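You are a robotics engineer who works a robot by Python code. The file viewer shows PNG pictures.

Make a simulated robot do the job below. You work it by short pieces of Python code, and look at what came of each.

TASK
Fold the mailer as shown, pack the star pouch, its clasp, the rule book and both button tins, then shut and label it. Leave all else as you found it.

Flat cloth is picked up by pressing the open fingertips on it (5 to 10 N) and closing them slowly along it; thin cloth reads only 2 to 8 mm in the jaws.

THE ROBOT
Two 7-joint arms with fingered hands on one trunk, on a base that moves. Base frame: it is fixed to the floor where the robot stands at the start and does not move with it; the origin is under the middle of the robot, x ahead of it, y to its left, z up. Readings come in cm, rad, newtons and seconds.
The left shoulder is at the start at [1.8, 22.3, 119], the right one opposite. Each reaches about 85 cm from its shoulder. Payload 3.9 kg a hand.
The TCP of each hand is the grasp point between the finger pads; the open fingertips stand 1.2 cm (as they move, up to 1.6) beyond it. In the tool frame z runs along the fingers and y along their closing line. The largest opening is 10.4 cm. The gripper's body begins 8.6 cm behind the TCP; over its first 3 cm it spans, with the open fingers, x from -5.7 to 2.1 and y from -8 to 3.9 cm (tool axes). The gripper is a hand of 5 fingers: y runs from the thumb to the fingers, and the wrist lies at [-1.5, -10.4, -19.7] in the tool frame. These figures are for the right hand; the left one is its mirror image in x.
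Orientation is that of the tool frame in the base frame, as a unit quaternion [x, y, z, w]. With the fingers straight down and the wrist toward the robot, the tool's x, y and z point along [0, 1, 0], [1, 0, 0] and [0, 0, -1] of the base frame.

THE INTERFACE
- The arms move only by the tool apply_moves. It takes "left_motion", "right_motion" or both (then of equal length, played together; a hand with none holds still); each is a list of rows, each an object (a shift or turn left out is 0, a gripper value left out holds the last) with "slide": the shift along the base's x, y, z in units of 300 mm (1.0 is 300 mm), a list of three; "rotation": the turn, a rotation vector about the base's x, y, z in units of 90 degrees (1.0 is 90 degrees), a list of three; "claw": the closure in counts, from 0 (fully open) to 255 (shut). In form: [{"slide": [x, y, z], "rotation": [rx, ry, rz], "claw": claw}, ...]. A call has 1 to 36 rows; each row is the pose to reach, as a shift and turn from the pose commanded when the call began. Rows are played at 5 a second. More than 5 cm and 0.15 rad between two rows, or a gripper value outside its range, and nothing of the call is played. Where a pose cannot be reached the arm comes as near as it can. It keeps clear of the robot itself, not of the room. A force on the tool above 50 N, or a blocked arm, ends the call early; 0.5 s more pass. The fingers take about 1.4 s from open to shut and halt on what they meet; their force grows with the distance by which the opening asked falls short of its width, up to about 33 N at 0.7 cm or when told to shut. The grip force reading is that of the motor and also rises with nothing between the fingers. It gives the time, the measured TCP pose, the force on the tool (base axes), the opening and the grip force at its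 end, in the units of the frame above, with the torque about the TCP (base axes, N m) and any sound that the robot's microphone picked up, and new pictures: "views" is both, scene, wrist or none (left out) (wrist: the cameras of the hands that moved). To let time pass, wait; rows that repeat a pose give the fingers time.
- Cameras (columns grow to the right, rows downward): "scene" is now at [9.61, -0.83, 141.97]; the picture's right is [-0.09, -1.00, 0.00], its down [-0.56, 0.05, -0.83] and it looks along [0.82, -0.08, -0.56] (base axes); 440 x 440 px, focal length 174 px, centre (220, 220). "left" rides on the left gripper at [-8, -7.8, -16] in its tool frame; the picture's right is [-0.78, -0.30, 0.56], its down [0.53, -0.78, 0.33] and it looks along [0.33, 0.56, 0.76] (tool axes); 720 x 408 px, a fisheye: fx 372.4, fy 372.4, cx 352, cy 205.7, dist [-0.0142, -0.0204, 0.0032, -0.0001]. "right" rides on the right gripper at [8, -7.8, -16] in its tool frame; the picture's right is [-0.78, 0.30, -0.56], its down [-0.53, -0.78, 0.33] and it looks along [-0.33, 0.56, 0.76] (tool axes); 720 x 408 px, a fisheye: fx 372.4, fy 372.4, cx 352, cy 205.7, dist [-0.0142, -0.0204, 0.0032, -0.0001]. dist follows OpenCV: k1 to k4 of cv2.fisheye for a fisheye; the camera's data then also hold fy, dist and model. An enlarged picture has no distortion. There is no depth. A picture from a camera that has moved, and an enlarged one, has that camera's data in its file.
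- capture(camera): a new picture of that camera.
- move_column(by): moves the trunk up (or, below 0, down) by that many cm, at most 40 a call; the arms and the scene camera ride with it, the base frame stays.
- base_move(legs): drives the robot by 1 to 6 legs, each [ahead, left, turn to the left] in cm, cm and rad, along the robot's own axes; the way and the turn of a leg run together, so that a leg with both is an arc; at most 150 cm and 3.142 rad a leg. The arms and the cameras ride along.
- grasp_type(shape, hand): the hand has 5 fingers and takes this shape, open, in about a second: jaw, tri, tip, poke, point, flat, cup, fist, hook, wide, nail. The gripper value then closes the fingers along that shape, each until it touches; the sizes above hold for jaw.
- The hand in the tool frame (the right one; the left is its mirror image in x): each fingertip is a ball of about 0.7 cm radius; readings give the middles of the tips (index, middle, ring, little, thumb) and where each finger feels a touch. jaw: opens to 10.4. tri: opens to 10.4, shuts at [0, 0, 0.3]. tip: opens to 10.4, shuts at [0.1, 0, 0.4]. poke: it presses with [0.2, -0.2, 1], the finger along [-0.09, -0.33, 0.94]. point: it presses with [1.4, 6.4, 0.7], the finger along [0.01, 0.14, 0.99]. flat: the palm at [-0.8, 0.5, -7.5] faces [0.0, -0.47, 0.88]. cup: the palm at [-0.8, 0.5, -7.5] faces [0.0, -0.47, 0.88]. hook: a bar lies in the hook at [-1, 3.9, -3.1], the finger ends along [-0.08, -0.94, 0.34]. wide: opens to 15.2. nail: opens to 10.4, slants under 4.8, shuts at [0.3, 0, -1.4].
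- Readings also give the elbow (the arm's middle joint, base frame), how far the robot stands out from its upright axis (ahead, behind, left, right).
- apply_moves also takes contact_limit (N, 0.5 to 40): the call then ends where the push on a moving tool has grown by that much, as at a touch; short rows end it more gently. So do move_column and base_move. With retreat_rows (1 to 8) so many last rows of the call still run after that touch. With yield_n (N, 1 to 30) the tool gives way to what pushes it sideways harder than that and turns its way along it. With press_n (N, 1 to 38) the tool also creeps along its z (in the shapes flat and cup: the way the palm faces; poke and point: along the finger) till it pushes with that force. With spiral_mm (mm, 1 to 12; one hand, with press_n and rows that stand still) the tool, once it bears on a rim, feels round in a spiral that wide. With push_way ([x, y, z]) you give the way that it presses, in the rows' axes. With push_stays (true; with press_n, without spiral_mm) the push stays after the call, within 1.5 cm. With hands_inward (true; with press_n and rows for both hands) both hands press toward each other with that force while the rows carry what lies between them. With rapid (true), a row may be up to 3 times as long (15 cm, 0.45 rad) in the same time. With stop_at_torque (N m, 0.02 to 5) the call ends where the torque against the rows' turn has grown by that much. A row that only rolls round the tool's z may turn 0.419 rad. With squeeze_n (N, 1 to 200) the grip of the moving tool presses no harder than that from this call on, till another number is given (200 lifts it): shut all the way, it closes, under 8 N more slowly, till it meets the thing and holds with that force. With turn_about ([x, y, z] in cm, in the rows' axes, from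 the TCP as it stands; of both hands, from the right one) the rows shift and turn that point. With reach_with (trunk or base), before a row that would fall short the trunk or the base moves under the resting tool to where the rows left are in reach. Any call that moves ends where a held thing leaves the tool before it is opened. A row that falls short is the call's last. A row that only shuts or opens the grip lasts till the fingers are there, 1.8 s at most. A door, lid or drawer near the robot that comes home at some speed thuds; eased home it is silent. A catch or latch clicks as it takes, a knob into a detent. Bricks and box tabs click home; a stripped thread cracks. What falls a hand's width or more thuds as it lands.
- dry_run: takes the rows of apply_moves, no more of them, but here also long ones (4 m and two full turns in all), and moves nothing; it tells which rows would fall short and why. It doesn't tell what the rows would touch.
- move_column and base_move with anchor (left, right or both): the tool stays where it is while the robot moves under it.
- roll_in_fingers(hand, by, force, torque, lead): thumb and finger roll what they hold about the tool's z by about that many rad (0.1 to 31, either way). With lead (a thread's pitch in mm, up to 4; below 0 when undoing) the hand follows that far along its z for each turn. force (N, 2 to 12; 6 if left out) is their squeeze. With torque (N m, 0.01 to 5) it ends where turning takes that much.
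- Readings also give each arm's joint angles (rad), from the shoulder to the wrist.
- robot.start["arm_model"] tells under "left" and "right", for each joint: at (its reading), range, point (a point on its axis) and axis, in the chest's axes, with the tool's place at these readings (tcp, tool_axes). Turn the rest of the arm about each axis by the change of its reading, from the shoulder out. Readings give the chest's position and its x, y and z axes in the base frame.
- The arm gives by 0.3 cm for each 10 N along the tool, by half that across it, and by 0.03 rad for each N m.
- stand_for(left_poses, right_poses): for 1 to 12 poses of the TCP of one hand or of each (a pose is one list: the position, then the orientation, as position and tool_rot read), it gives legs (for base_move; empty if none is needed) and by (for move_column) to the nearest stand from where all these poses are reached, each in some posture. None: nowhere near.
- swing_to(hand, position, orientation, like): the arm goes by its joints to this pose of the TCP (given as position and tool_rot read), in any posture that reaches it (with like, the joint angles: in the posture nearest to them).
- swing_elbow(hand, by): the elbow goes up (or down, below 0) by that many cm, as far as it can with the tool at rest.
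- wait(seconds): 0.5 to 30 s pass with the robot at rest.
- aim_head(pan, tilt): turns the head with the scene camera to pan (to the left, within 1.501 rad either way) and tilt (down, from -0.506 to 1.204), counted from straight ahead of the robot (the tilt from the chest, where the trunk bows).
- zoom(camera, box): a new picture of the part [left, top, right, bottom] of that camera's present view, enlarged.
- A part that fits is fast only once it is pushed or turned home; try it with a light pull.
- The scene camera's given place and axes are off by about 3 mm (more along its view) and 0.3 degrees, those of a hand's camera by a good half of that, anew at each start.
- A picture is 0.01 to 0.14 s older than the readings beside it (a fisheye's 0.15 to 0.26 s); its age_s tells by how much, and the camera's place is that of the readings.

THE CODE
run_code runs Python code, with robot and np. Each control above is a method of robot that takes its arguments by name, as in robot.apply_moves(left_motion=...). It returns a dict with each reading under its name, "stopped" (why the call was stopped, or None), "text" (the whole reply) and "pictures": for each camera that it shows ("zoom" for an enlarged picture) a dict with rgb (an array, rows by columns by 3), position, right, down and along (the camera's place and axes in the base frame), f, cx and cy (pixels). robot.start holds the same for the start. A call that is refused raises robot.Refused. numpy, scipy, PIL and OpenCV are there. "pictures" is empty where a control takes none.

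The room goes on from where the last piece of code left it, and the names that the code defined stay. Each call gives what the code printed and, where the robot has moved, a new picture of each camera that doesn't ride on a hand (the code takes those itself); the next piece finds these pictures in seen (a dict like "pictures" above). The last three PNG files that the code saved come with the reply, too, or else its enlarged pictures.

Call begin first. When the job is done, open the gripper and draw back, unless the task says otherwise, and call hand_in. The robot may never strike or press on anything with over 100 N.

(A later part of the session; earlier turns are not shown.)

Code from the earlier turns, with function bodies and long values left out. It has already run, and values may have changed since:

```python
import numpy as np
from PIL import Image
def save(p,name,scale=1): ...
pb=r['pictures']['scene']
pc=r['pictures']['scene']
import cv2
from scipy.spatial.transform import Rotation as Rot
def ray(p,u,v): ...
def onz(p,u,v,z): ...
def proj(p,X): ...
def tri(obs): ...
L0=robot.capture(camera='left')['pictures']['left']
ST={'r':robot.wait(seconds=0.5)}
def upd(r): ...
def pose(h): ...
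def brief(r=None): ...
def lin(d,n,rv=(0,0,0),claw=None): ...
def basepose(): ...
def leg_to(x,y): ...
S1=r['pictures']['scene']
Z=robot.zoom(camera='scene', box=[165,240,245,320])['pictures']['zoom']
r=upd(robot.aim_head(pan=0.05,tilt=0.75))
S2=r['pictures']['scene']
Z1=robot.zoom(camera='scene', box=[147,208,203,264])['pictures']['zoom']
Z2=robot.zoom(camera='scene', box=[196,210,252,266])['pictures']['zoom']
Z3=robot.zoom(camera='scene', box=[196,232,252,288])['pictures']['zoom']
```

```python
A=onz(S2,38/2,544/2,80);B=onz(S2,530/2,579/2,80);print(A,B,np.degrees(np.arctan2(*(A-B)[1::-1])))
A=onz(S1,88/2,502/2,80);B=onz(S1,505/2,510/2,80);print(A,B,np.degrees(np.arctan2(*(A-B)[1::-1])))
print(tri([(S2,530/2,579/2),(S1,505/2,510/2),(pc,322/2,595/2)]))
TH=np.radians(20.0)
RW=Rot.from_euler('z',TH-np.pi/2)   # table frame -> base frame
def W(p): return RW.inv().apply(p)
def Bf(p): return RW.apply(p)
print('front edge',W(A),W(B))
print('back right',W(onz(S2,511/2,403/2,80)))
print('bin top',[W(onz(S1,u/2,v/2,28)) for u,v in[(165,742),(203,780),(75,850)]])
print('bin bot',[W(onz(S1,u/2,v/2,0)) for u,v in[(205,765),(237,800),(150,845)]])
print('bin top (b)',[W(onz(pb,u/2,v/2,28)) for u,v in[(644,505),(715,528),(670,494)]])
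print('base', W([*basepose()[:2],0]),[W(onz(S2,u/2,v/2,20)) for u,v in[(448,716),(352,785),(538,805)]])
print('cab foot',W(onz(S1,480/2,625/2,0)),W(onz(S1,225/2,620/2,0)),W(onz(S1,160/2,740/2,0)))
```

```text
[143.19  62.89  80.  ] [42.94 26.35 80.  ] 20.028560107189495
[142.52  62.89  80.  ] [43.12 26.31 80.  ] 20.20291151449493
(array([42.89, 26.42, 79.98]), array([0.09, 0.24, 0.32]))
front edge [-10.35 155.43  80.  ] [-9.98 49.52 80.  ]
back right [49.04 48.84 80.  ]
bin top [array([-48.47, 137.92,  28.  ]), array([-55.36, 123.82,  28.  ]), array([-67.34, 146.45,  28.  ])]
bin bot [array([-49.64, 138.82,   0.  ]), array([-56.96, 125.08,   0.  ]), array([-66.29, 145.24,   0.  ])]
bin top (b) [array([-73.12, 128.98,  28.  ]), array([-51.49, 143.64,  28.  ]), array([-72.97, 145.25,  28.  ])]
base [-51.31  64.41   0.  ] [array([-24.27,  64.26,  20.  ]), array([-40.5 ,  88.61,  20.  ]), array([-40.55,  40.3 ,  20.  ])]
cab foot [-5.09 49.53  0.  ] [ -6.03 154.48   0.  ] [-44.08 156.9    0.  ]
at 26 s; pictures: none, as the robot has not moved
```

```python
R0=Rot.from_matrix(np.array([[0,1,0],[1,0,0],[0,0,-1.]]).T)
def ori(yaw=0,pitch=0,roll=0):
    # table frame; yaw about Z (left +), pitch>0: fingers point more ahead, roll>0: fingers point more to the left
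    return Rot.from_euler('z',yaw,degrees=True)*Rot.from_euler('y',-pitch,degrees=True)*Rot.from_euler('x',roll,degrees=True)*R0
def wpose(h):
    p,R=pose(h); return W(p),RW.inv()*R
def toW(p):
    q=dict(p)
    for k in('position','right','down','along'): q[k]=W(np.array(p[k],float))
    return q
def interp(p0,R0_,wps,step=3.0,astep=0.13,ns=None):
    out=[];p,R=p0,R0_
    for k,w in enumerate(wps):
        q=np.array(w[0],float) if w[0] is not None else p; S=w[1] if len(w)>1 and w[1] is not None else R
        c=w[2] if len(w)>2 else None
        rv=(S*R.inv()).as_rotvec()
        n=ns[k] if ns else max(1,int(np.ceil(max(np.linalg.norm(q-p)/step,np.linalg.norm(rv)/astep))))
        for i in range(1,n+1):
            out.append((p+(q-p)*i/n,Rot.from_rotvec(rv*i/n)*R,c))
        p,R=q,S
    return out
def counts(h,wps,step,astep):
    p,R=wpose(h);ns=[]
    for w in wps:
        q=np.array(w[0],float) if w[0] is not None else p; S=w[1] if len(w)>1 and w[1] is not None else R
        ns.append(max(1,int(np.ceil(max(np.linalg.norm(q-p)/step,(S*R.inv()).magnitude()/astep)))));p,R=q,S
    return ns
def rows_of(p0,R0_,seq):
    rows=[]
    for p,R,c in seq:
        row={'slide':[float(v) for v in Bf(p-p0)/30],'rotation':[float(v) for v in Bf((R*R0_.inv()).as_rotvec())/(np.pi/2)]}
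        if c is not None: row['claw']=int(c)
        rows.append(row)
    return rows
def show(r=None):
    r=r or ST['r']
    for h in('left','right'):
        p,R=wpose(h); e=(R*R0.inv()).as_euler('ZYX',degrees=True)
        print(h[0].upper(),p,'ypr',np.round([e[0],-e[1],e[2]],0),'F',np.round(W(np.array(r[h+'_contact_force'],float)),1),'gap',r[h+'_finger_gap'],'g',r[h+'_gripper_force'],'elb',np.round(W(np.array(r[h+'_elbow'],float))))
    extra(r)
def extra(r):
    keys=('time_s','left_','right_','trunk travel','robot x','stands out','chest ','head pan','stops so far','left joints allow','right joints allow')
    for l in r['text'].split('\n'):
        if not l.startswith(keys) or 'touch' in l: print('  >',l)
def mv(L=None,R=None,step=3.0,astep=0.13,dry=False,quiet=False,**kw):
    spec={h:w for h,w in(('left',L),('right',R)) if w is not None}
    cs={h:counts(h,w,step,astep) for h,w in spec.items()}
    if len(spec)==2:
        assert len(L)==len(R)
        ns=[max(a,b) for a,b in zip(cs['left'],cs['right'])]; cs={h:ns for h in spec}
    st={h:wpose(h) for h in spec}
    seq={h:interp(*st[h],spec[h],ns=cs[h]) for h in spec}
    N=len(next(iter(seq.values())))
    if dry:
        idx=np.unique(np.linspace(0,N-1,min(N,36)).round().astype(int))
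        r=robot.dry_run(**{h+'_motion':rows_of(*st[h],[seq[h][i] for i in idx]) for h in spec}); print(r['text']); return r
    i=0
    while i<N:
        r=upd(robot.apply_moves(**{h+'_motion':rows_of(*st[h],seq[h][i:i+36]) for h in spec},**kw))
        i+=36
        if r['stopped']: break
        if i<N:
            st={h:seq[h][i-1][:2] for h in spec}; extra(r)
    if not quiet: show(r)
    else: extra(r)
    return r
def wbase():
    b=basepose(); p=W([b[0],b[1],0]); return np.array([p[0],p[1],np.degrees(b[2]-(TH-np.pi/2))])
def drive(X,Y,head=None,**kw):
    q=Bf([X,Y,0]); legs=[leg_to(q[0],q[1])]
    if np.hypot(*legs[0][:2])<0.3: legs=[]
    if head is not None and abs(head-wbase()[2])>0.5: legs.append([0,0,float(np.radians(head-wbase()[2]))])
    r=upd(robot.base_move(legs=legs,**kw)); print('base',wbase()); show(r); return r
show()
pl,_=wpose('left');pr,_=wpose('right')
mv(L=[(pl+[0,0,6],ori(0,25))],R=[(pr+[0,0,8],ori(0,25))])
```

```text
L [  0.79  88.5  113.41] ypr [ 1.  0. -0.] F [ 0.4  0.1 -0.1] gap 10.4 g 0.1 elb [-26. 100. 110.]
R [ -2.82  46.32 111.34] ypr [ 1. -0.  0.] F [-0.2  0.3 -1. ] gap 10.39 g 0.2 elb [-26.  30. 108.]
L [  0.79  88.46 119.79] ypr [-0. 25.  0.] F [0.7 0.1 0.6] gap 10.4 g 0.1 elb [-29. 102. 108.]
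R [ -2.92  46.21 119.38] ypr [-0. 25.  0.] F [-1.5  0.5  0. ] gap 10.39 g 0.0 elb [-27.  25. 110.]
at 27 s; pictures: scene
```

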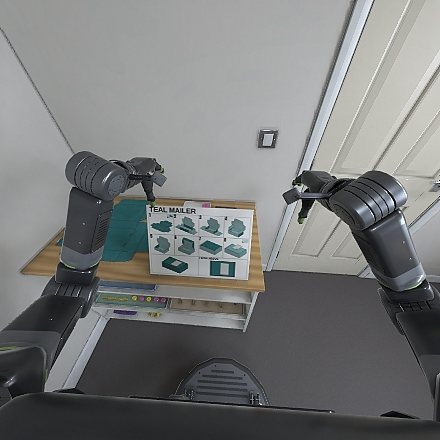

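```python
drive(-42,64.4,0)
drive(-42,92)
def head(pan,tilt):
    r=upd(robot.aim_head(pan=pan,tilt=tilt)); return toW(r['pictures']['scene'])
def cap(c): return toW(robot.capture(camera=c)['pictures'][c])
def zoom(c,box): return toW(robot.zoom(camera=c,box=[int(round(b)) for b in box])['pictures']['zoom'])
S3=head(1.2,1.2); save(S3,'a.png',2)
S4=head(0.3,0.85); save(S4,'b.png',2)
L1=cap('left'); save(L1,'c.png',1.5)
```

```text
base [-41.71  64.32  -0.02]
L [ 10.76  87.16 119.7 ] ypr [-2. 25.  0.] F [0.4 0.1 0. ] gap 10.4 g 0.1 elb [-18. 101. 108.]
R [  5.96  44.97 119.32] ypr [-1. 25. -0.] F [0.4 0.1 0.2] gap 10.39 g 0.0 elb [-19.  25. 110.]
base [-42.19  92.43  -0.24]
L [ 10.77 115.11 119.5 ] ypr [-2. 25.  0.] F [ 0.4 -0.   0. ] gap 10.4 g 0.2 elb [-19. 129. 108.]
R [  5.79  72.9  119.3 ] ypr [-2. 25.  0.] F [-0.2 -0.   0.3] gap 10.39 g 0.0 elb [-19.  53. 110.]
at 35 s; pictures: scene, a.png, b.png, c.png
```

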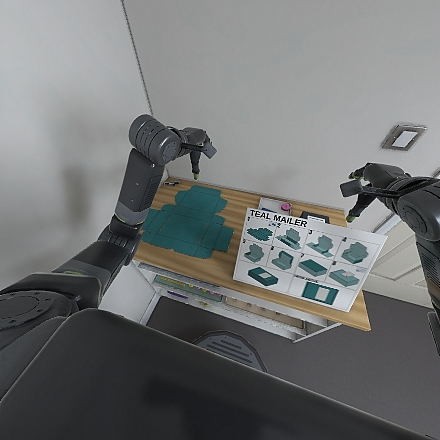

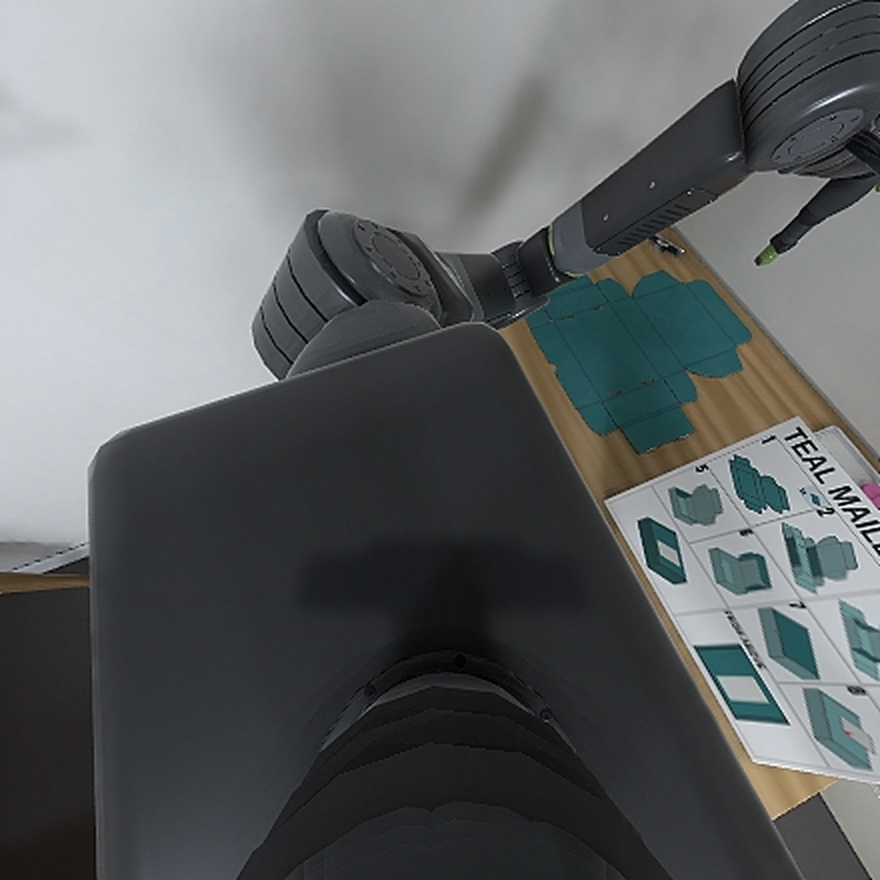

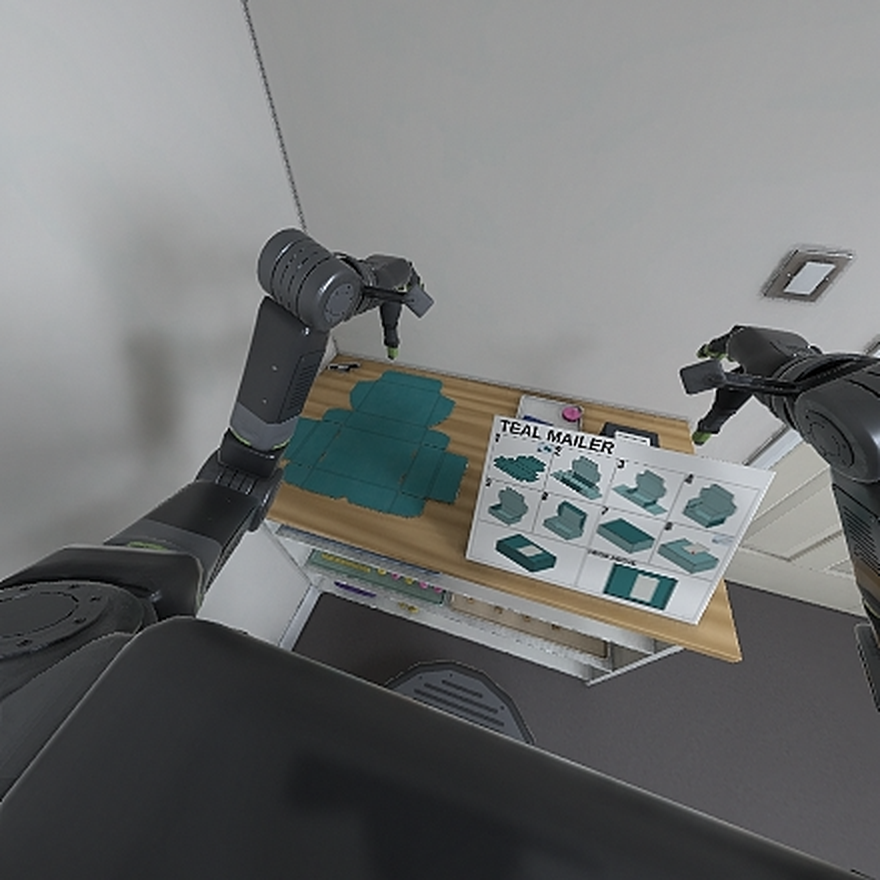

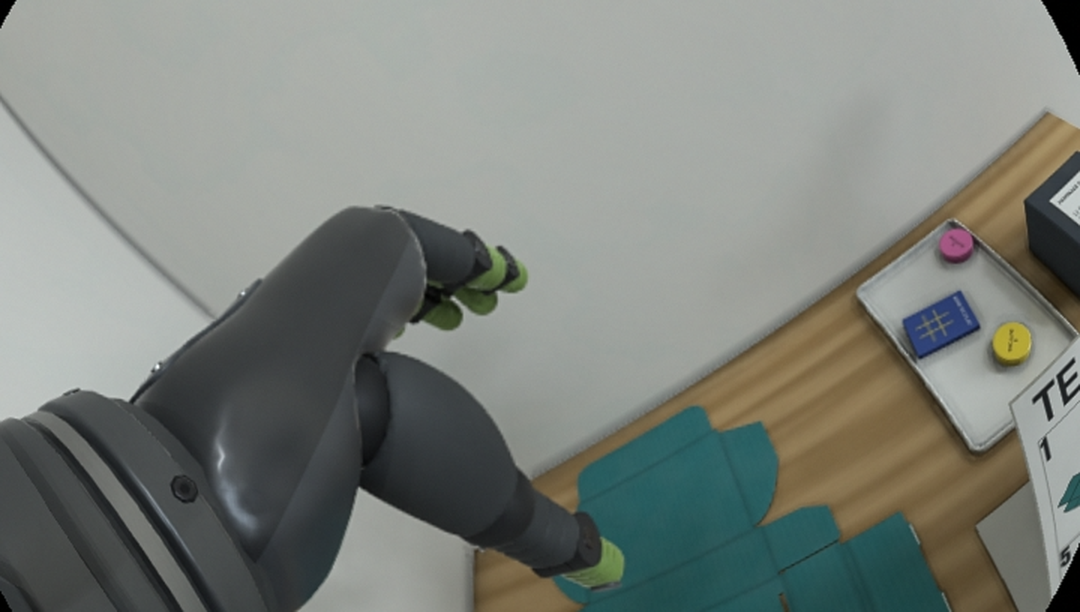

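```python
from PIL import ImageDraw
def ortho(p,X0,X1,Y0,Y1,z=80.0,ppc=20,name=None,grid=5,gain=1.0):
    Xs=X1-(np.arange(int((X1-X0)*ppc))+.5)/ppc; Ys=Y1-(np.arange(int((Y1-Y0)*ppc))+.5)/ppc
    G=np.stack(np.meshgrid(Xs,Ys,indexing='ij'),-1).reshape(-1,2); G=np.c_[G,np.full(len(G),z)]
    uv=proj(p,G).reshape(len(Xs),len(Ys),2).astype(np.float32)-0.5
    im=cv2.remap(p['rgb'],uv[...,0],uv[...,1],cv2.INTER_CUBIC)
    im=np.clip(im.astype(float)*gain,0,255).astype(np.uint8)
    I=Image.fromarray(im); d=ImageDraw.Draw(I)
    if grid:
        for x in np.arange(np.ceil(X0/grid)*grid,X1,grid):
            v=(X1-x)*ppc; d.text((2,v-5),'%g'%x,fill=(255,255,0))
            for y in np.arange(np.ceil(Y0/grid)*grid,Y1,grid):
                u=(Y1-y)*ppc; d.line([u-3,v,u+3,v],fill=(255,0,0)); d.line([u,v-3,u,v+3],fill=(255,0,0))
        for y in np.arange(np.ceil(Y0/grid)*grid,Y1,grid):
            d.text(((Y1-y)*ppc-8,2),'%g'%y,fill=(255,255,0))
    if name: I.save(name)
    return I
def zoomat(p,c,pts,pad=4):
    uv=proj(p,pts); lo=uv.min(0)-pad; hi=uv.max(0)+pad; ctr=(lo+hi)/2; H,Wd=p['rgb'].shape[:2]
    s=max((hi-lo)[0],(hi-lo)[1]*Wd/H)/2; s=min(s,Wd/2); t=s*H/Wd
    ctr=np.clip(ctr,[s,t],[Wd-s,H-t])
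    return zoom(c,[ctr[0]-s,ctr[1]-t,ctr[0]+s,ctr[1]+t])
mv(L=[([8,135,122],ori(0,25))])
S5=head(0.45,0.85)
Z=zoomat(S5,'scene',[[-8,95,80],[-8,152,80],[47,95,80],[47,152,80]]); save(Z,'a.png',2)
ortho(Z,-12,50,92,158,80.2,15,'b.png',gain=1.3)
Z=zoomat(S5,'scene',[[38,142,80],[48,156,80]]); save(Z,'c.png',1.5)
```

```text
L [  8.07 135.12 122.14] ypr [-0. 25. -0.] F [ 0.2 -0.1  0.1] gap 10.4 g 0.1 elb [-26. 138. 110.]
R [  5.86  72.92 119.36] ypr [-2. 25.  0.] F [ 0.2  0.2 -0.1] gap 10.39 g 0.1 elb [-19.  53. 110.]
at 38 s; pictures: scene, a.png, b.png, c.png
```

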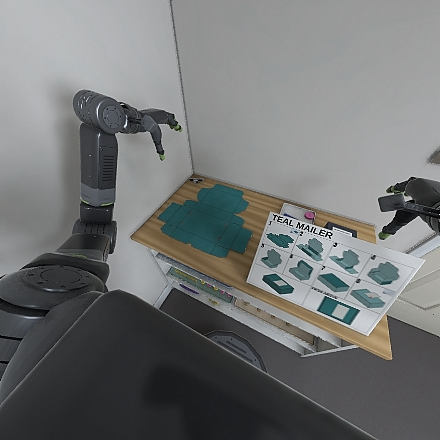

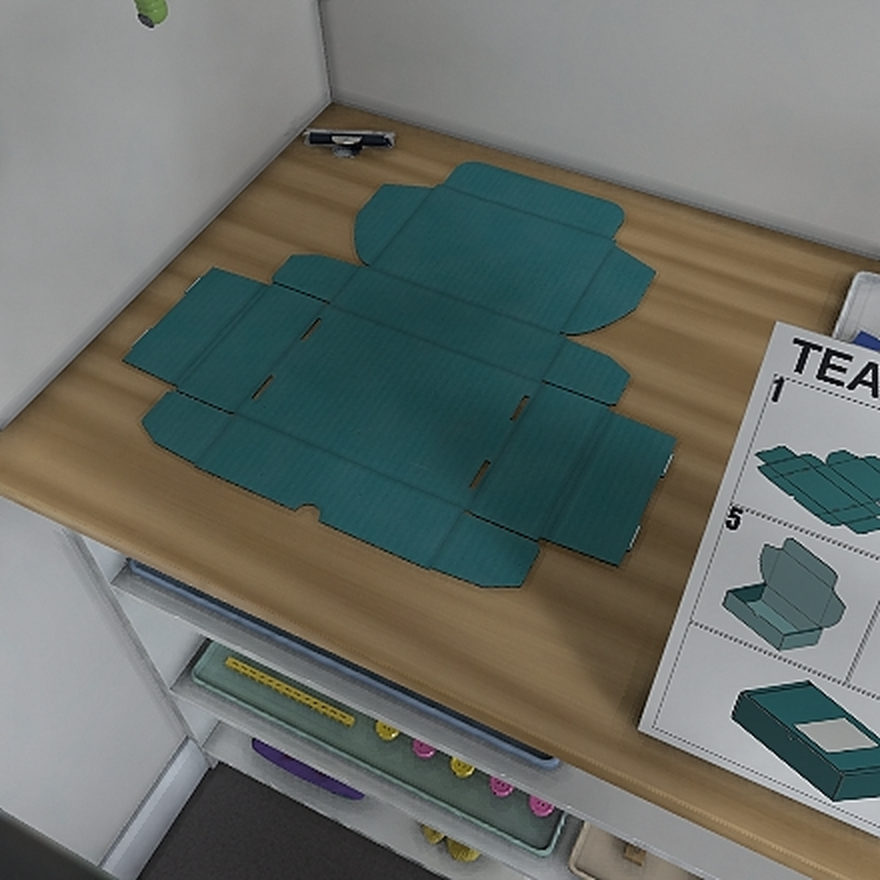

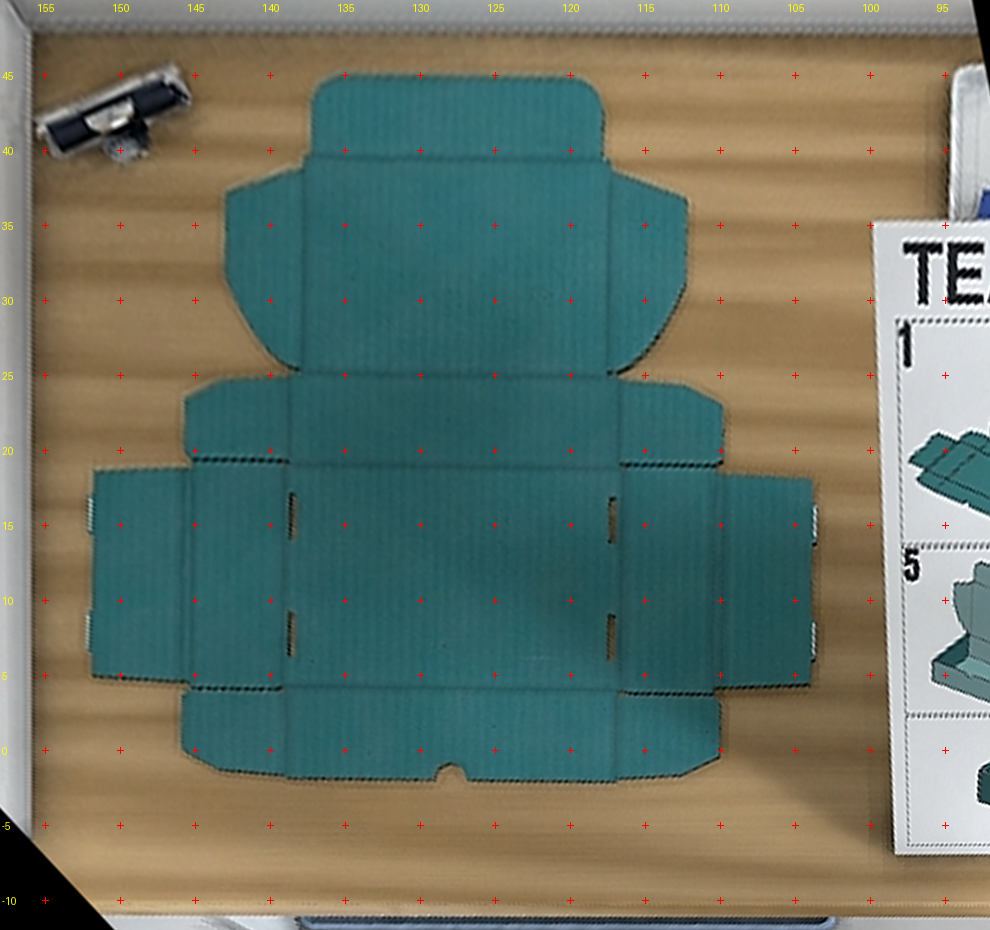

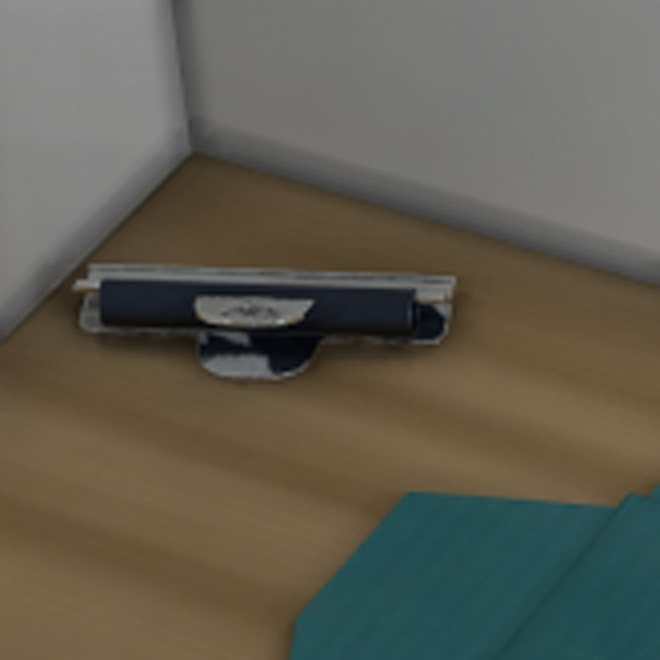

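```python
mv(L=[([8,120,112],ori(-20,20))])
r=upd(robot.grasp_type(shape='nail',hand='left'))
for c in (0,100,140,170,200,230,255):
    r=upd(robot.apply_moves(left_motion=[{'claw':c}]))
    print(c,r['left_finger_gap'],r['left_fingertips'])
r=upd(robot.apply_moves(left_motion=[{'claw':170}]))
S=head(0.4,0.6)
p,R=wpose('left')
Z=zoomat(S,'scene',[p+R.apply([x,y,z]) for x in(-6,6) for y in(-6,6) for z in(-10,2)]); save(Z,'a.png',2)
L=cap('left'); save(L,'b.png',1.5)
```

```text
L [  7.94 119.91 111.75] ypr [-20.  20.   0.] F [-0.5 -1.   0. ] gap 10.4 g 0.0 elb [-27. 133. 104.]
R [  5.92  72.9  119.12] ypr [-2. 25.  0.] F [-0.3  0.3  0.8] gap 10.39 g 0.1 elb [-19.  53. 110.]
0 10.41 [[-0.09, 5.78, 0.09], [0.91, -0.43, -4.75], [2.48, -0.69, -5.6], [3.59, -0.89, -6.15], [0.07, -6.03, 0.16]]
100 6.27 [[-0.09, 3.92, -0.29], [0.97, -0.32, -4.65], [2.48, -0.69, -5.6], [3.57, -0.82, -6.24], [0.12, -3.87, -0.31]]
140 3.78 [[-0.16, 2.31, -1.55], [0.92, -0.38, -4.89], [2.47, -0.67, -5.66], [3.67, -0.79, -6.28], [-0.01, -2.47, -1.61]]
170 3.48 [[-0.18, 2.41, -1.37], [0.9, -0.41, -4.76], [2.51, -0.71, -5.54], [3.58, -0.82, -6.14], [-0.19, -2.43, -1.6]]
200 2.06 [[-0.35, 1.55, -1.37], [0.9, -0.41, -4.76], [2.57, -0.71, -5.63], [3.65, -0.84, -6.21], [-0.23, -1.69, -1.39]]
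230 1.08 [[-0.3, 1.26, -1.4], [0.88, -0.43, -4.66], [2.47, -0.75, -5.54], [3.57, -0.78, -6.26], [-0.25, -1.25, -1.45]]
255 0.0 [[-0.47, 0.38, -1.32], [0.88, -0.43, -4.66], [2.47, -0.75, -5.54], [3.57, -0.78, -6.26], [-0.2, -0.79, -1.47]]
at 51 s; pictures: scene, a.png, b.png
```

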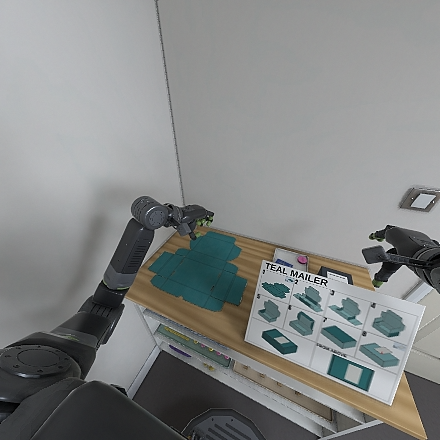

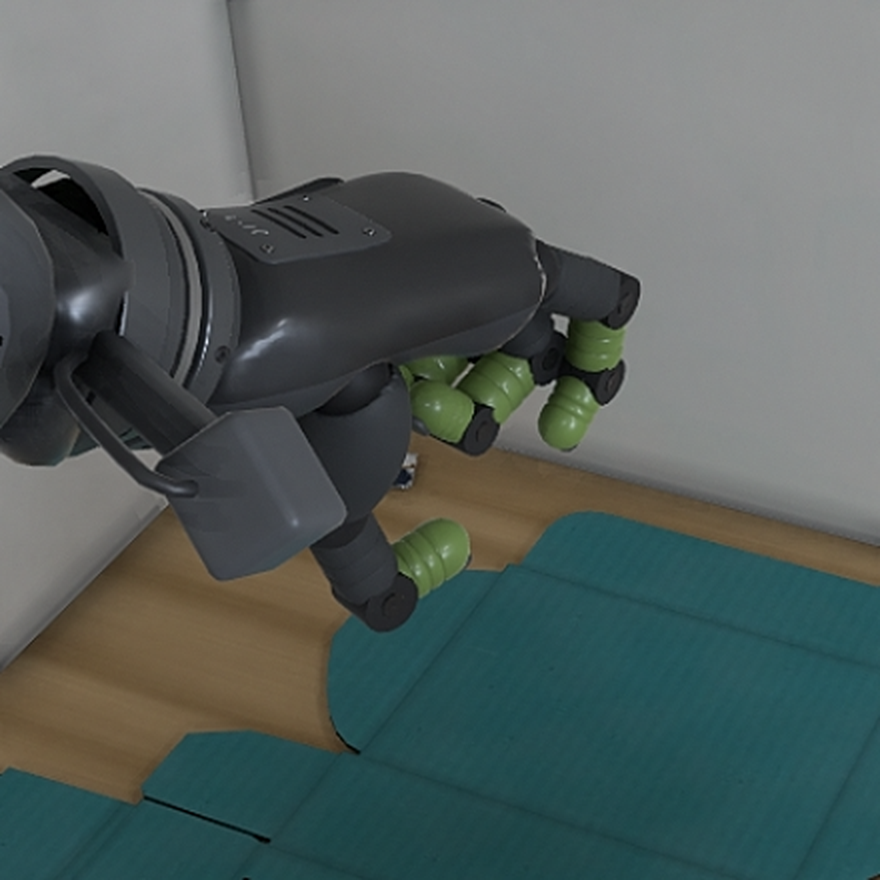

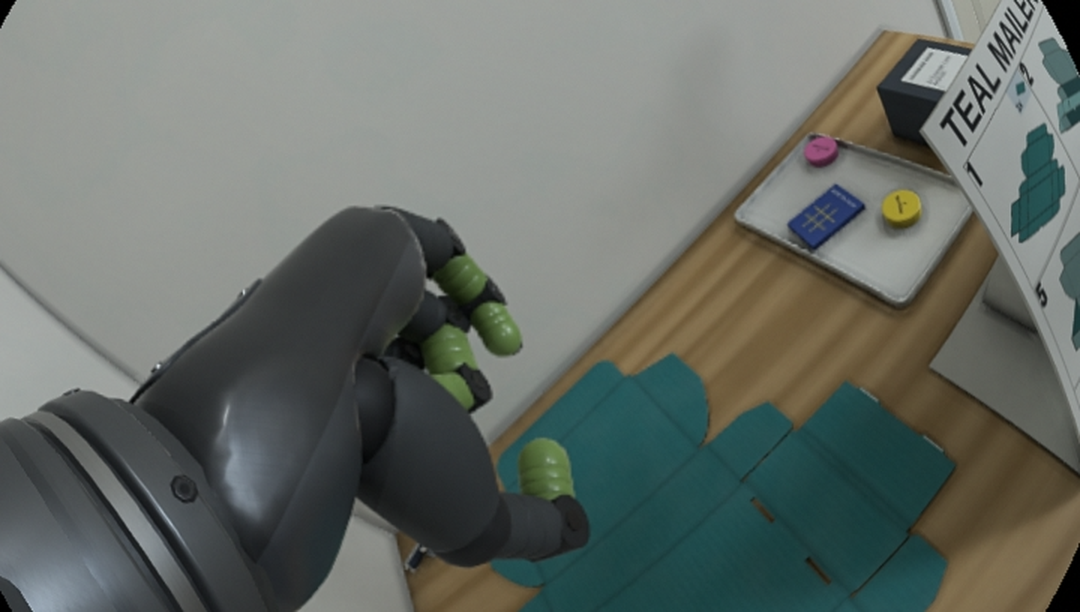

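```python
mv(L=[([8,115,112],ori(-55,10),0)])
S=head(0.35,0.6)
ims=[]
for sh,c in (('nail',170),('tip',255),('jaw',255),('jaw',100),('poke',0),('point',0),('flat',0),('hook',0),('tri',255)):
    if ST['r']['left_shape']!=sh: r=upd(robot.grasp_type(shape=sh,hand='left'))
    r=upd(robot.apply_moves(left_motion=[{'claw':c}]))
    r=upd(robot.apply_moves(left_motion=[{'claw':c}]))
    print(sh,c,r['left_finger_gap'],r['left_fingertips'])
    p,R=wpose('left')
    Z=zoomat(S,'scene',[p+R.apply([x,y,z]) for x in(-3,5) for y in(-7,10) for z in(-10,1)],pad=0)
    I=Image.fromarray(Z['rgb']);d=ImageDraw.Draw(I);d.text((5,5),sh+str(c),fill=(255,0,0))
    o=proj(Z,p)[0]
    for ax,col in zip(np.eye(3),('red','green','blue')):
        e=proj(Z,p+R.apply(ax*2))[0]; d.line([*o,*e],fill=col)
    ims.append(np.array(I))
Image.fromarray(np.vstack([np.hstack(ims[i:i+3]) for i in(0,3,6)])).save('a.png')
```

```text
L [  8.02 115.04 112.19] ypr [-55.  10.  -0.] F [ 0.2 -0.5  0.1] gap 9.57 g 0.1 elb [-20. 133. 109.]
R [  5.94  72.89 119.11] ypr [-2. 25.  0.] F [ 0.6 -0.6  0.5] gap 10.39 g 0.0 elb [-19.  53. 110.]
nail 170 3.52 [[-0.14, 2.48, -1.43], [0.88, -0.33, -4.81], [2.47, -0.75, -5.54], [3.61, -0.79, -6.17], [-0.05, -2.51, -1.56]]
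tip 255 0.0 [[-0.21, 0.34, 0.43], [0.91, -0.42, -5.03], [2.5, -0.64, -5.81], [3.55, -0.79, -6.45], [0.23, -0.29, 0.27]]
jaw 255 2.01 [[-0.62, 3.45, 0.78], [0.98, -0.76, -0.21], [2.81, 2.46, 0.02], [4.35, 2.68, -1.29], [-0.29, 2.21, -1.05]]
jaw 100 6.49 [[-0.54, 3.82, 0.45], [1.09, 3.88, 0.4], [2.84, 3.87, 0.1], [4.09, 3.46, -0.92], [-0.01, -4.02, 0.31]]
poke 0 0.01 [[-0.22, 0.1, 0.31], [0.85, -0.45, -4.73], [2.44, -0.69, -5.52], [3.83, -0.91, -6.24], [-0.65, -0.3, -4.11]]
point 0 0.01 [[-1.33, 6.26, 0.01], [1.03, -0.65, -5.73], [2.51, -0.96, -6.33], [3.73, -1.03, -6.74], [-1.78, 3.12, -2.74]]
flat 0 0.01 [[-1.13, 9.31, -2.01], [1.13, 10.58, -1.88], [3.22, 9.69, -2.41], [5.48, 7.61, -3.61], [-4.02, 5.64, -4.7]]
hook 0 3.97 [[-0.84, 3.24, -1.78], [1.0, 3.73, -0.98], [2.72, 3.14, -1.48], [4.75, 2.15, -3.01], [-4.92, 4.83, -4.32]]
tri 255 2.11 [[-0.82, 4.8, 0.58], [0.86, 0.52, 0.36], [2.5, -0.7, -5.6], [3.6, -0.81, -6.18], [-0.13, -0.52, 0.41]]
at 89 s; pictures: scene, a.png
```

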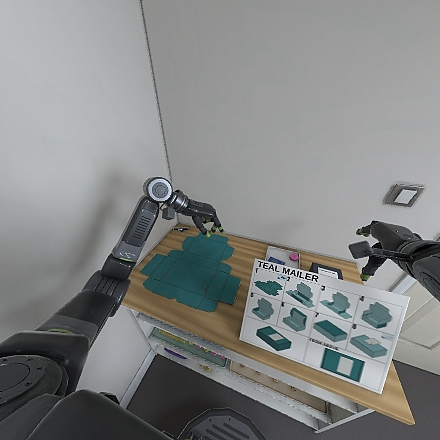

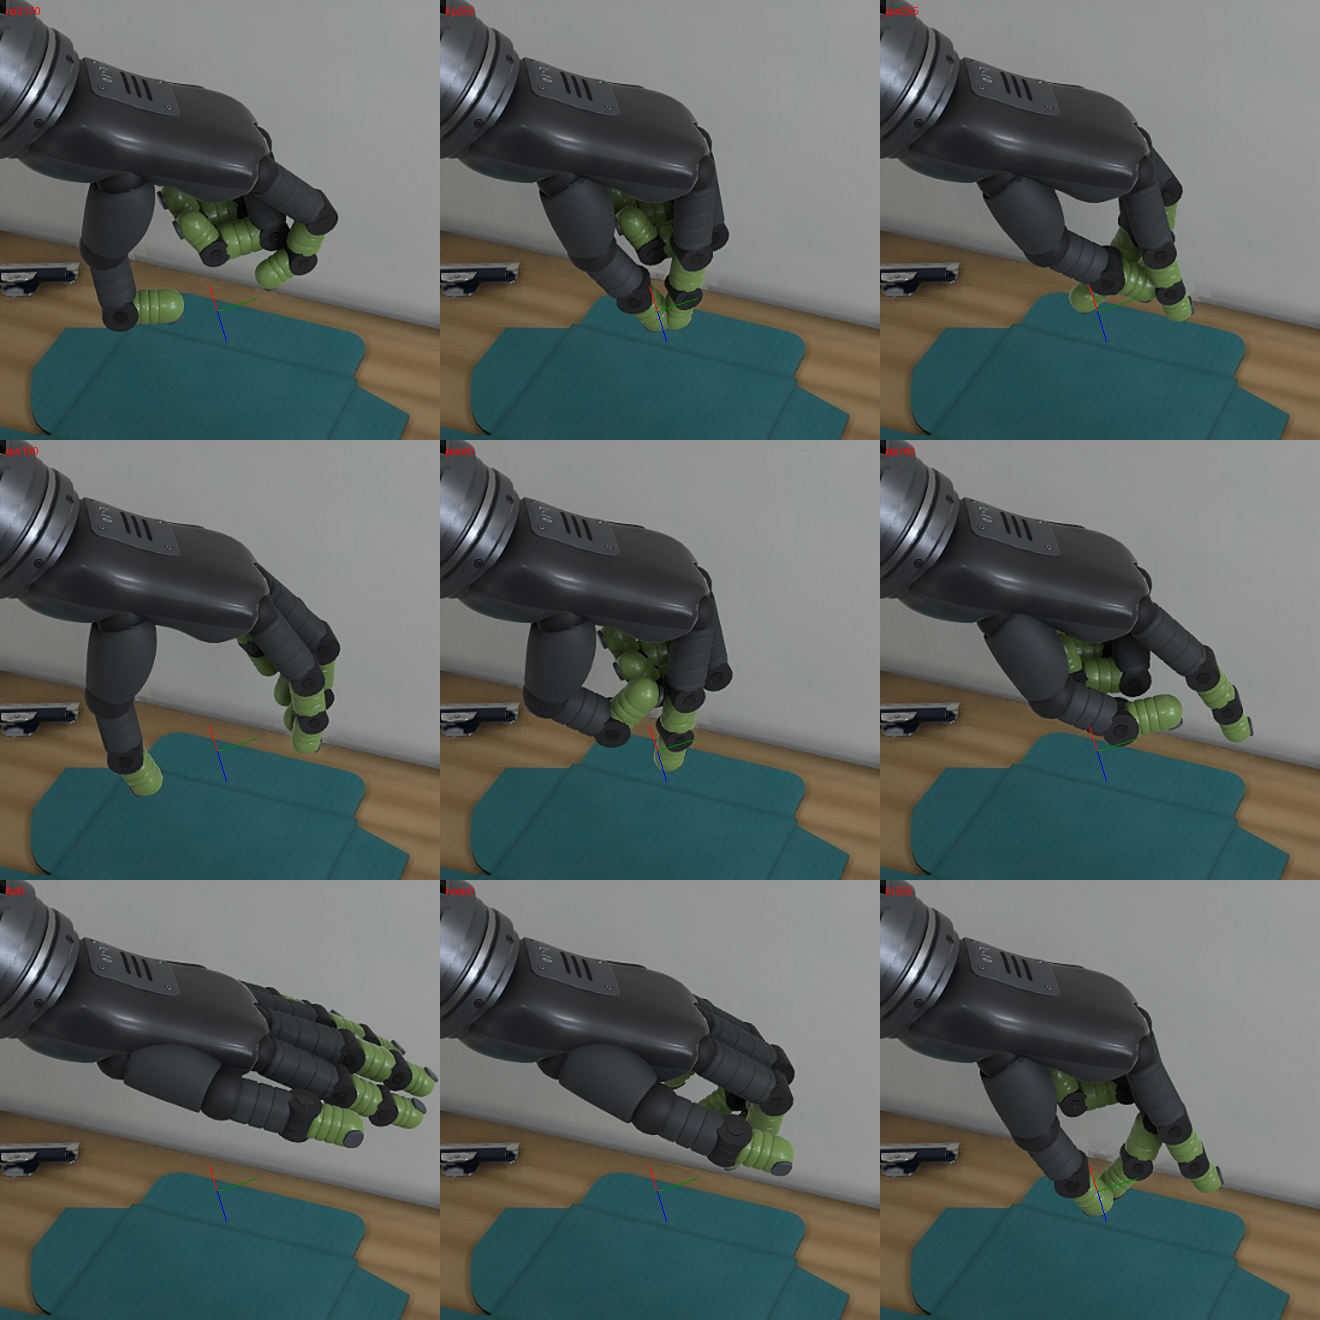

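```python
r=upd(robot.apply_moves(left_motion=[{'claw':0}]))
r=upd(robot.grasp_type(shape='nail',hand='left'))
r=upd(robot.apply_moves(left_motion=[{'claw':170}]))
mv(L=[([-8,125,105],ori(-115,-10))],dry=True)
```

```text
every row is in reach
left fingertips at the last pose, as now bent (base frame): [[112.0, 50.7, 105.9], [114.1, 49.4, 109.6], [114.1, 47.8, 110.5], [114.1, 46.6, 111.2], [116.9, 50.3, 106.8]]
at 99 s; pictures: scene
```

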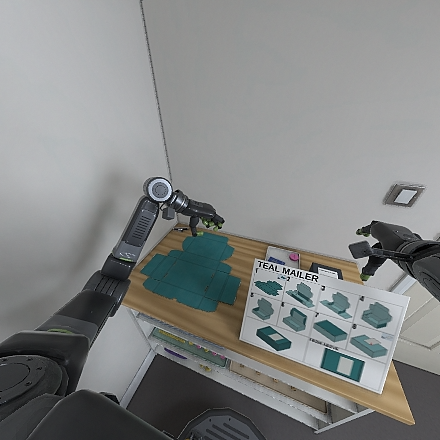

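```python
mv(L=[([-8,122,105],ori(-115,-10))])
L=cap('left'); save(L,'a.png',1.5)
print(L['along'])
```

```text
L [ -8.1  121.81 104.95] ypr [-115.  -10.    0.] F [ 0.4  0.3 -0.5] gap 3.52 g 0.0 elb [-28. 143. 116.]
R [  5.91  72.95 119.13] ypr [-2. 25.  0.] F [ 0.1  0.4 -0.6] gap 10.39 g 0.1 elb [-19.  53. 110.]
[ 0.12 -0.52 -0.84]
at 102 s; pictures: scene, a.png
```

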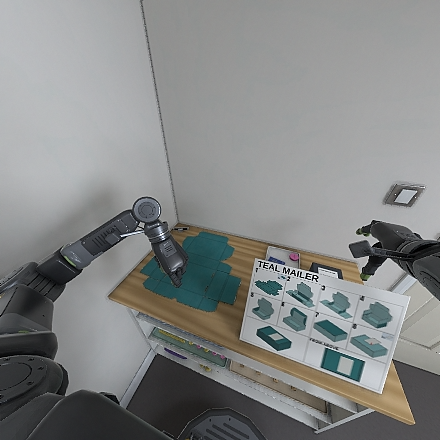

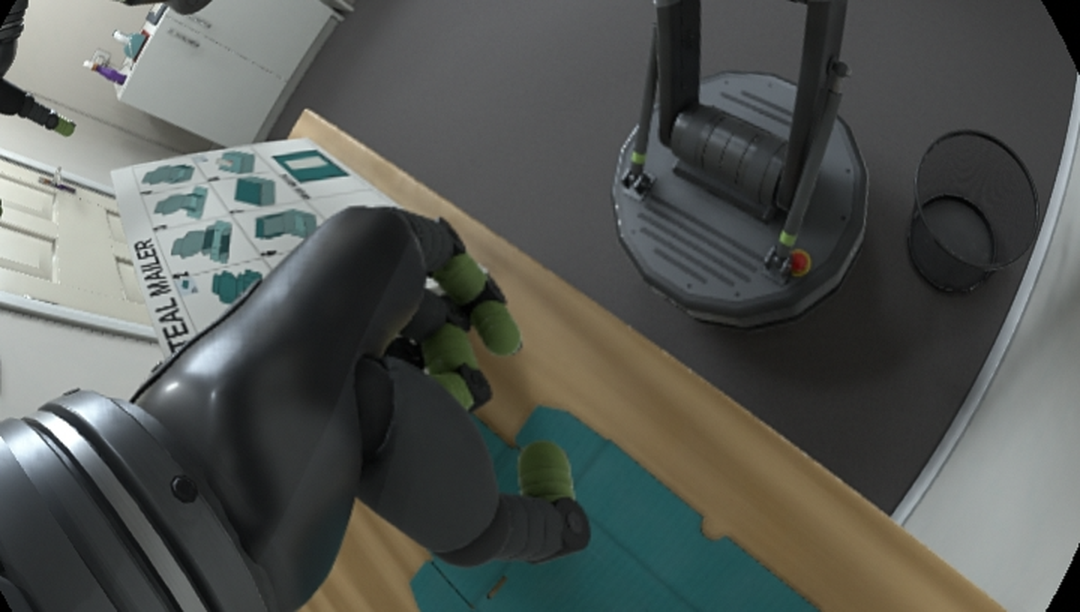

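```python
def circ(P):
    P=np.array(P)[:,:2];A=np.c_[2*P,np.ones(len(P))];x=np.linalg.lstsq(A,(P**2).sum(1),rcond=None)[0];return x[:2],np.sqrt(x[2]+x[:2]@x[:2])
for z in (10,15,20,25):
    print(z,circ([onz(L,u/1.5,v/1.5,z) for u,v in[(612,195),(640,275),(700,321),(770,326),(835,290),(868,215),(858,140),(740,71)]]))
print('bin top',circ([onz(L,u/1.5,v/1.5,28) for u,v in[(965,130),(915,180),(940,250),(990,270),(1040,215),(1015,155)]]))
print('bin bot',circ([onz(L,u/1.5,v/1.5,0) for u,v in[(945,195),(908,240),(950,293),(996,245)]]))
print(wbase())
mv(L=[([8,122,112],ori(-20,20))])
```

```text
10 (array([-45.49,  88.65]), np.float64(29.997601996000515))
15 (array([-44.05,  90.48]), np.float64(28.65842333546453))
20 (array([-42.61,  92.32]), np.float64(27.319244674928825))
25 (array([-41.17,  94.15]), np.float64(25.98006601439348))
bin top (array([-62.14, 135.86]), np.float64(13.149793557071304))
bin bot (array([-63.05, 136.07]), np.float64(11.291238292255779))
[-42.19  92.42  -0.24]
L [  8.04 122.15 112.08] ypr [-20.  20.   0.] F [ 0.  -0.2  1.1] gap 3.52 g 0.0 elb [-31. 144. 115.]
R [  5.91  72.95 119.14] ypr [-2. 25.  0.] F [ 0.7 -0.4 -0.1] gap 10.39 g 0.0 elb [-19.  53. 110.]
at 105 s; pictures: scene
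```

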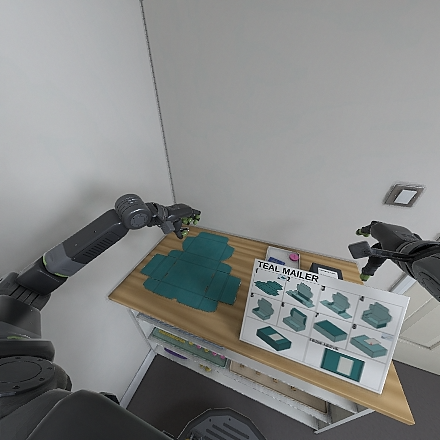

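```python
AM=robot.start['arm_model']
def chestW(r=None):
    r=r or ST['r']; C=np.array(r['chest axes']).T
    return W(np.array(r['chest position'],float)), RW.inv().as_matrix()@C
def rodr(a,t):
    K=np.array([[0,-a[2],a[1]],[a[2],0,-a[0]],[-a[1],a[0],0]]);return np.eye(3)+np.sin(t)*K+(1-np.cos(t))*K@K
def fk(h,q,ch=None):
    m=AM[h]; c,C=ch or chestW(); R=np.eye(3);t=np.zeros(3);pts=[];axs=[]
    for i in range(7):
        a=np.array(m['axis'][i]);a=a/np.linalg.norm(a);p=np.array(m['point'][i])
        pts.append(c+C@(R@p+t));axs.append(C@R@a)
        Q=rodr(a,q[i]-m['at'][i]); t=R@(p-Q@p)+t; R=R@Q
    return c+C@(R@np.array(m['tcp'])+t), C@R@np.array(m['tool_axes']).T, np.array(pts), np.array(axs)
def ik(h,p,R,q0,ch=None,elb=None,it=80):
    q=np.array(q0,float);rg=np.array(AM[h]['range']);Rm=R.as_matrix()
    for k in range(it):
        x,M,P,A=fk(h,q,ch)
        e=np.r_[p-x,20*Rot.from_matrix(Rm@M.T).as_rotvec()]
        J=np.vstack([np.cross(A,x-P).T,20*A.T])
        Ji=J.T@np.linalg.inv(J@J.T+1.0*np.eye(6))
        dq=Ji@e
        if elb is not None and k<it-15:
            Je=np.cross(A,P[3]-P).T; Je[:,3:]=0
            N=np.eye(7)-np.linalg.pinv(J)@J
            dq+=N@Je.T@(np.array(elb)-P[3])*0.002
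        dq*=min(1,0.3/max(abs(dq).max(),1e-9))
        q=np.clip(q+dq,rg[:,0]+.02,rg[:,1]-.02)
        if elb is None and np.linalg.norm(e)<0.02: break
    x,M,P,A=fk(h,q,ch)
    return q,np.linalg.norm(p-x),np.degrees(Rot.from_matrix(Rm@M.T).magnitude()),P
for h in('left','right'):
    x,M,P,A=fk(h,ST['r'][h+'_joint angles']); print(x,wpose(h)[0],P[3],W(np.array(ST['r'][h+'_elbow'])),ST['r'][h+'_joint angles'])
Zs=zoomat(S5,'scene',[[-8,95,80],[-8,152,80],[47,95,80],[47,152,80]]) if False else None
print('sign TL',tri([(S5,270.5,211.5),(L1,1012/1.5,403/1.5),(toW(S2),292/2,409/2),(toW(L0),308/1.5,12/1.5)]))
print('sign TR',tri([(S5,426,266),(toW(S2),506/2,420/2),(toW(L0),700/1.5,205/1.5)]))
print('sign BL',tri([(S5,246.5,281.5),(toW(S2),300/2,547/2)]))
```

```text
[  7.93 122.08 112.26] [  8.04 122.15 112.08] [-30.91 143.93 115.74] [-30.69 143.84 115.45] [0.574, 1.112, -0.346, 2.033, 1.056, -1.019, 0.298]
[  5.65  72.87 119.51] [  5.91  72.95 119.14] [-19.2   52.79 110.46] [-19.2   52.75 110.36] [0.848, 0.586, -0.457, 2.3, 0.384, -1.792, 0.726]
sign TL (array([  7.83,  98.19, 106.46]), array([0.07, 0.06, 0.29, 0.26]))
sign TR (array([  7.38,  56.51, 106.33]), array([1.02, 0.49, 0.56]))
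sign BL (array([-6.83, 98.26, 80.49]), array([0., 0.]))
at 105 s; pictures: none, as the robot has not moved
```

```python
SA=np.array([-6.9,80.4]);SB=np.array([7.7,106.5])
def d_sign(P):
    a=P[:,[0,2]]-SA;u=SB-SA;t=np.clip(a@u/(u@u),0,1);d2=np.linalg.norm(a-t[:,None]*u,axis=1)
    dy=np.maximum(0,np.maximum(56.5-P[:,1],P[:,1]-98.3));return np.hypot(d2,dy)
def d_table(P):
    return np.hypot(np.maximum(0,-10.5-P[:,0]),np.maximum(0,P[:,2]-80))
def body(h,q,ch=None):
    x,M,P,A=fk(h,q,ch);sg=1 if h=='right' else -1;t=np.linspace(0,1,7)[:,None]
    T=lambda v:x+M@np.array([v[0]*sg,v[1],v[2]])
    return [('upper',P[1]+t*(P[3]-P[1]),6.5),('fore',P[3]+t*(P[5]-P[3]),5.3),('hand',P[5]+t*(T([-1.6,0,-9])-P[5]),4.5),('cam',T([8,-7.8,-16])[None],3.0)]
def clear(h,q,ch=None):
    best=(99,'')
    for n,P,r in body(h,q,ch):
        for o,d in(('sign',d_sign(P)),('lwall',156.5-P[:,1]),('bwall',48.5-P[:,0]),('table',d_table(P))):
            if d.min()-r<best[0]: best=(round(float(d.min()-r),1),n+'-'+o)
    return best
def mutual(ql,qr):
    best=(99,'')
    for n,P,r in body('left',ql):
        for m,Q,s in body('right',qr):
            d=np.linalg.norm(P[:,None]-Q[None],axis=2).min()-r-s
            if d<best[0]: best=(round(float(d),1),'L'+n+'-R'+m)
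    return best
def predict(h,seq):
    q=np.array(ST['r'][h+'_joint angles']);worst=(99,'');err=0
    for p,R,c in seq:
        q,e,a,P=ik(h,p,R,q,it=30);err=max(err,e,a/3);worst=min(worst,clear(h,q))
    return q,worst,round(err,1),np.round(P[3])
_mv=mv
def mv(L=None,R=None,force=False,**kw):
    ok=True;qs={h:ST['r'][h+'_joint angles'] for h in('left','right')}
    for h,w in(('left',L),('right',R)):
        if w is None: continue
        q,worst,err,el=predict(h,interp(*wpose(h),w));qs[h]=q
        if kw.get('dry') or worst[0]<2 or err>0.5: print('pred',h,worst,'err',err,'elb',el,np.round(q,2))
        if worst[0]<0.5: ok=False
    m=mutual(qs['left'],qs['right'])
    if m[0]<2 or kw.get('dry'): print('mutual',m)
    if not ok and not force and not kw.get('dry'): raise RuntimeError('clearance')
    r=_mv(L=L,R=R,**kw)
    if not kw.get('dry'):
        for h in('left','right'):
            c=clear(h,ST['r'][h+'_joint angles'])
            if c[0]<3: print('  near:',h,c)
    return r
def elbow(h,by):
    r=upd(robot.swing_elbow(hand=h,by=by)); show(r); print(clear(h,r[h+'_joint angles']),r[h+'_joint angles'])
elbow('left',-12)
drive(-38.5,92.4,20)
```

```text
L [  8.05 122.   112.05] ypr [-20.  20.  -0.] F [ 0.   0.  -0.8] gap 3.52 g 0.2 elb [-26. 133. 104.]
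R [  5.95  72.85 119.09] ypr [-2. 25.  0.] F [-0.8  0.5  0.2] gap 10.39 g 0.1 elb [-19.  53. 110.]
(17.4, 'upper-lwall') [0.489, 0.571, 0.122, 2.03, 0.846, -1.504, -0.058]
base [-37.87  92.61  20.1 ]
L [ -1.53 137.64 112.01] ypr [ 0. 20.  0.] F [ 0.3 -0.2 -0.9] gap 3.52 g 0.0 elb [-37. 136. 104.]
R [ 13.44  90.83 119.32] ypr [19. 25.  0.] F [ 0.2  0.3 -0.4] gap 10.39 g 0.1 elb [ -3.  63. 110.]
at 109 s; pictures: scene
```

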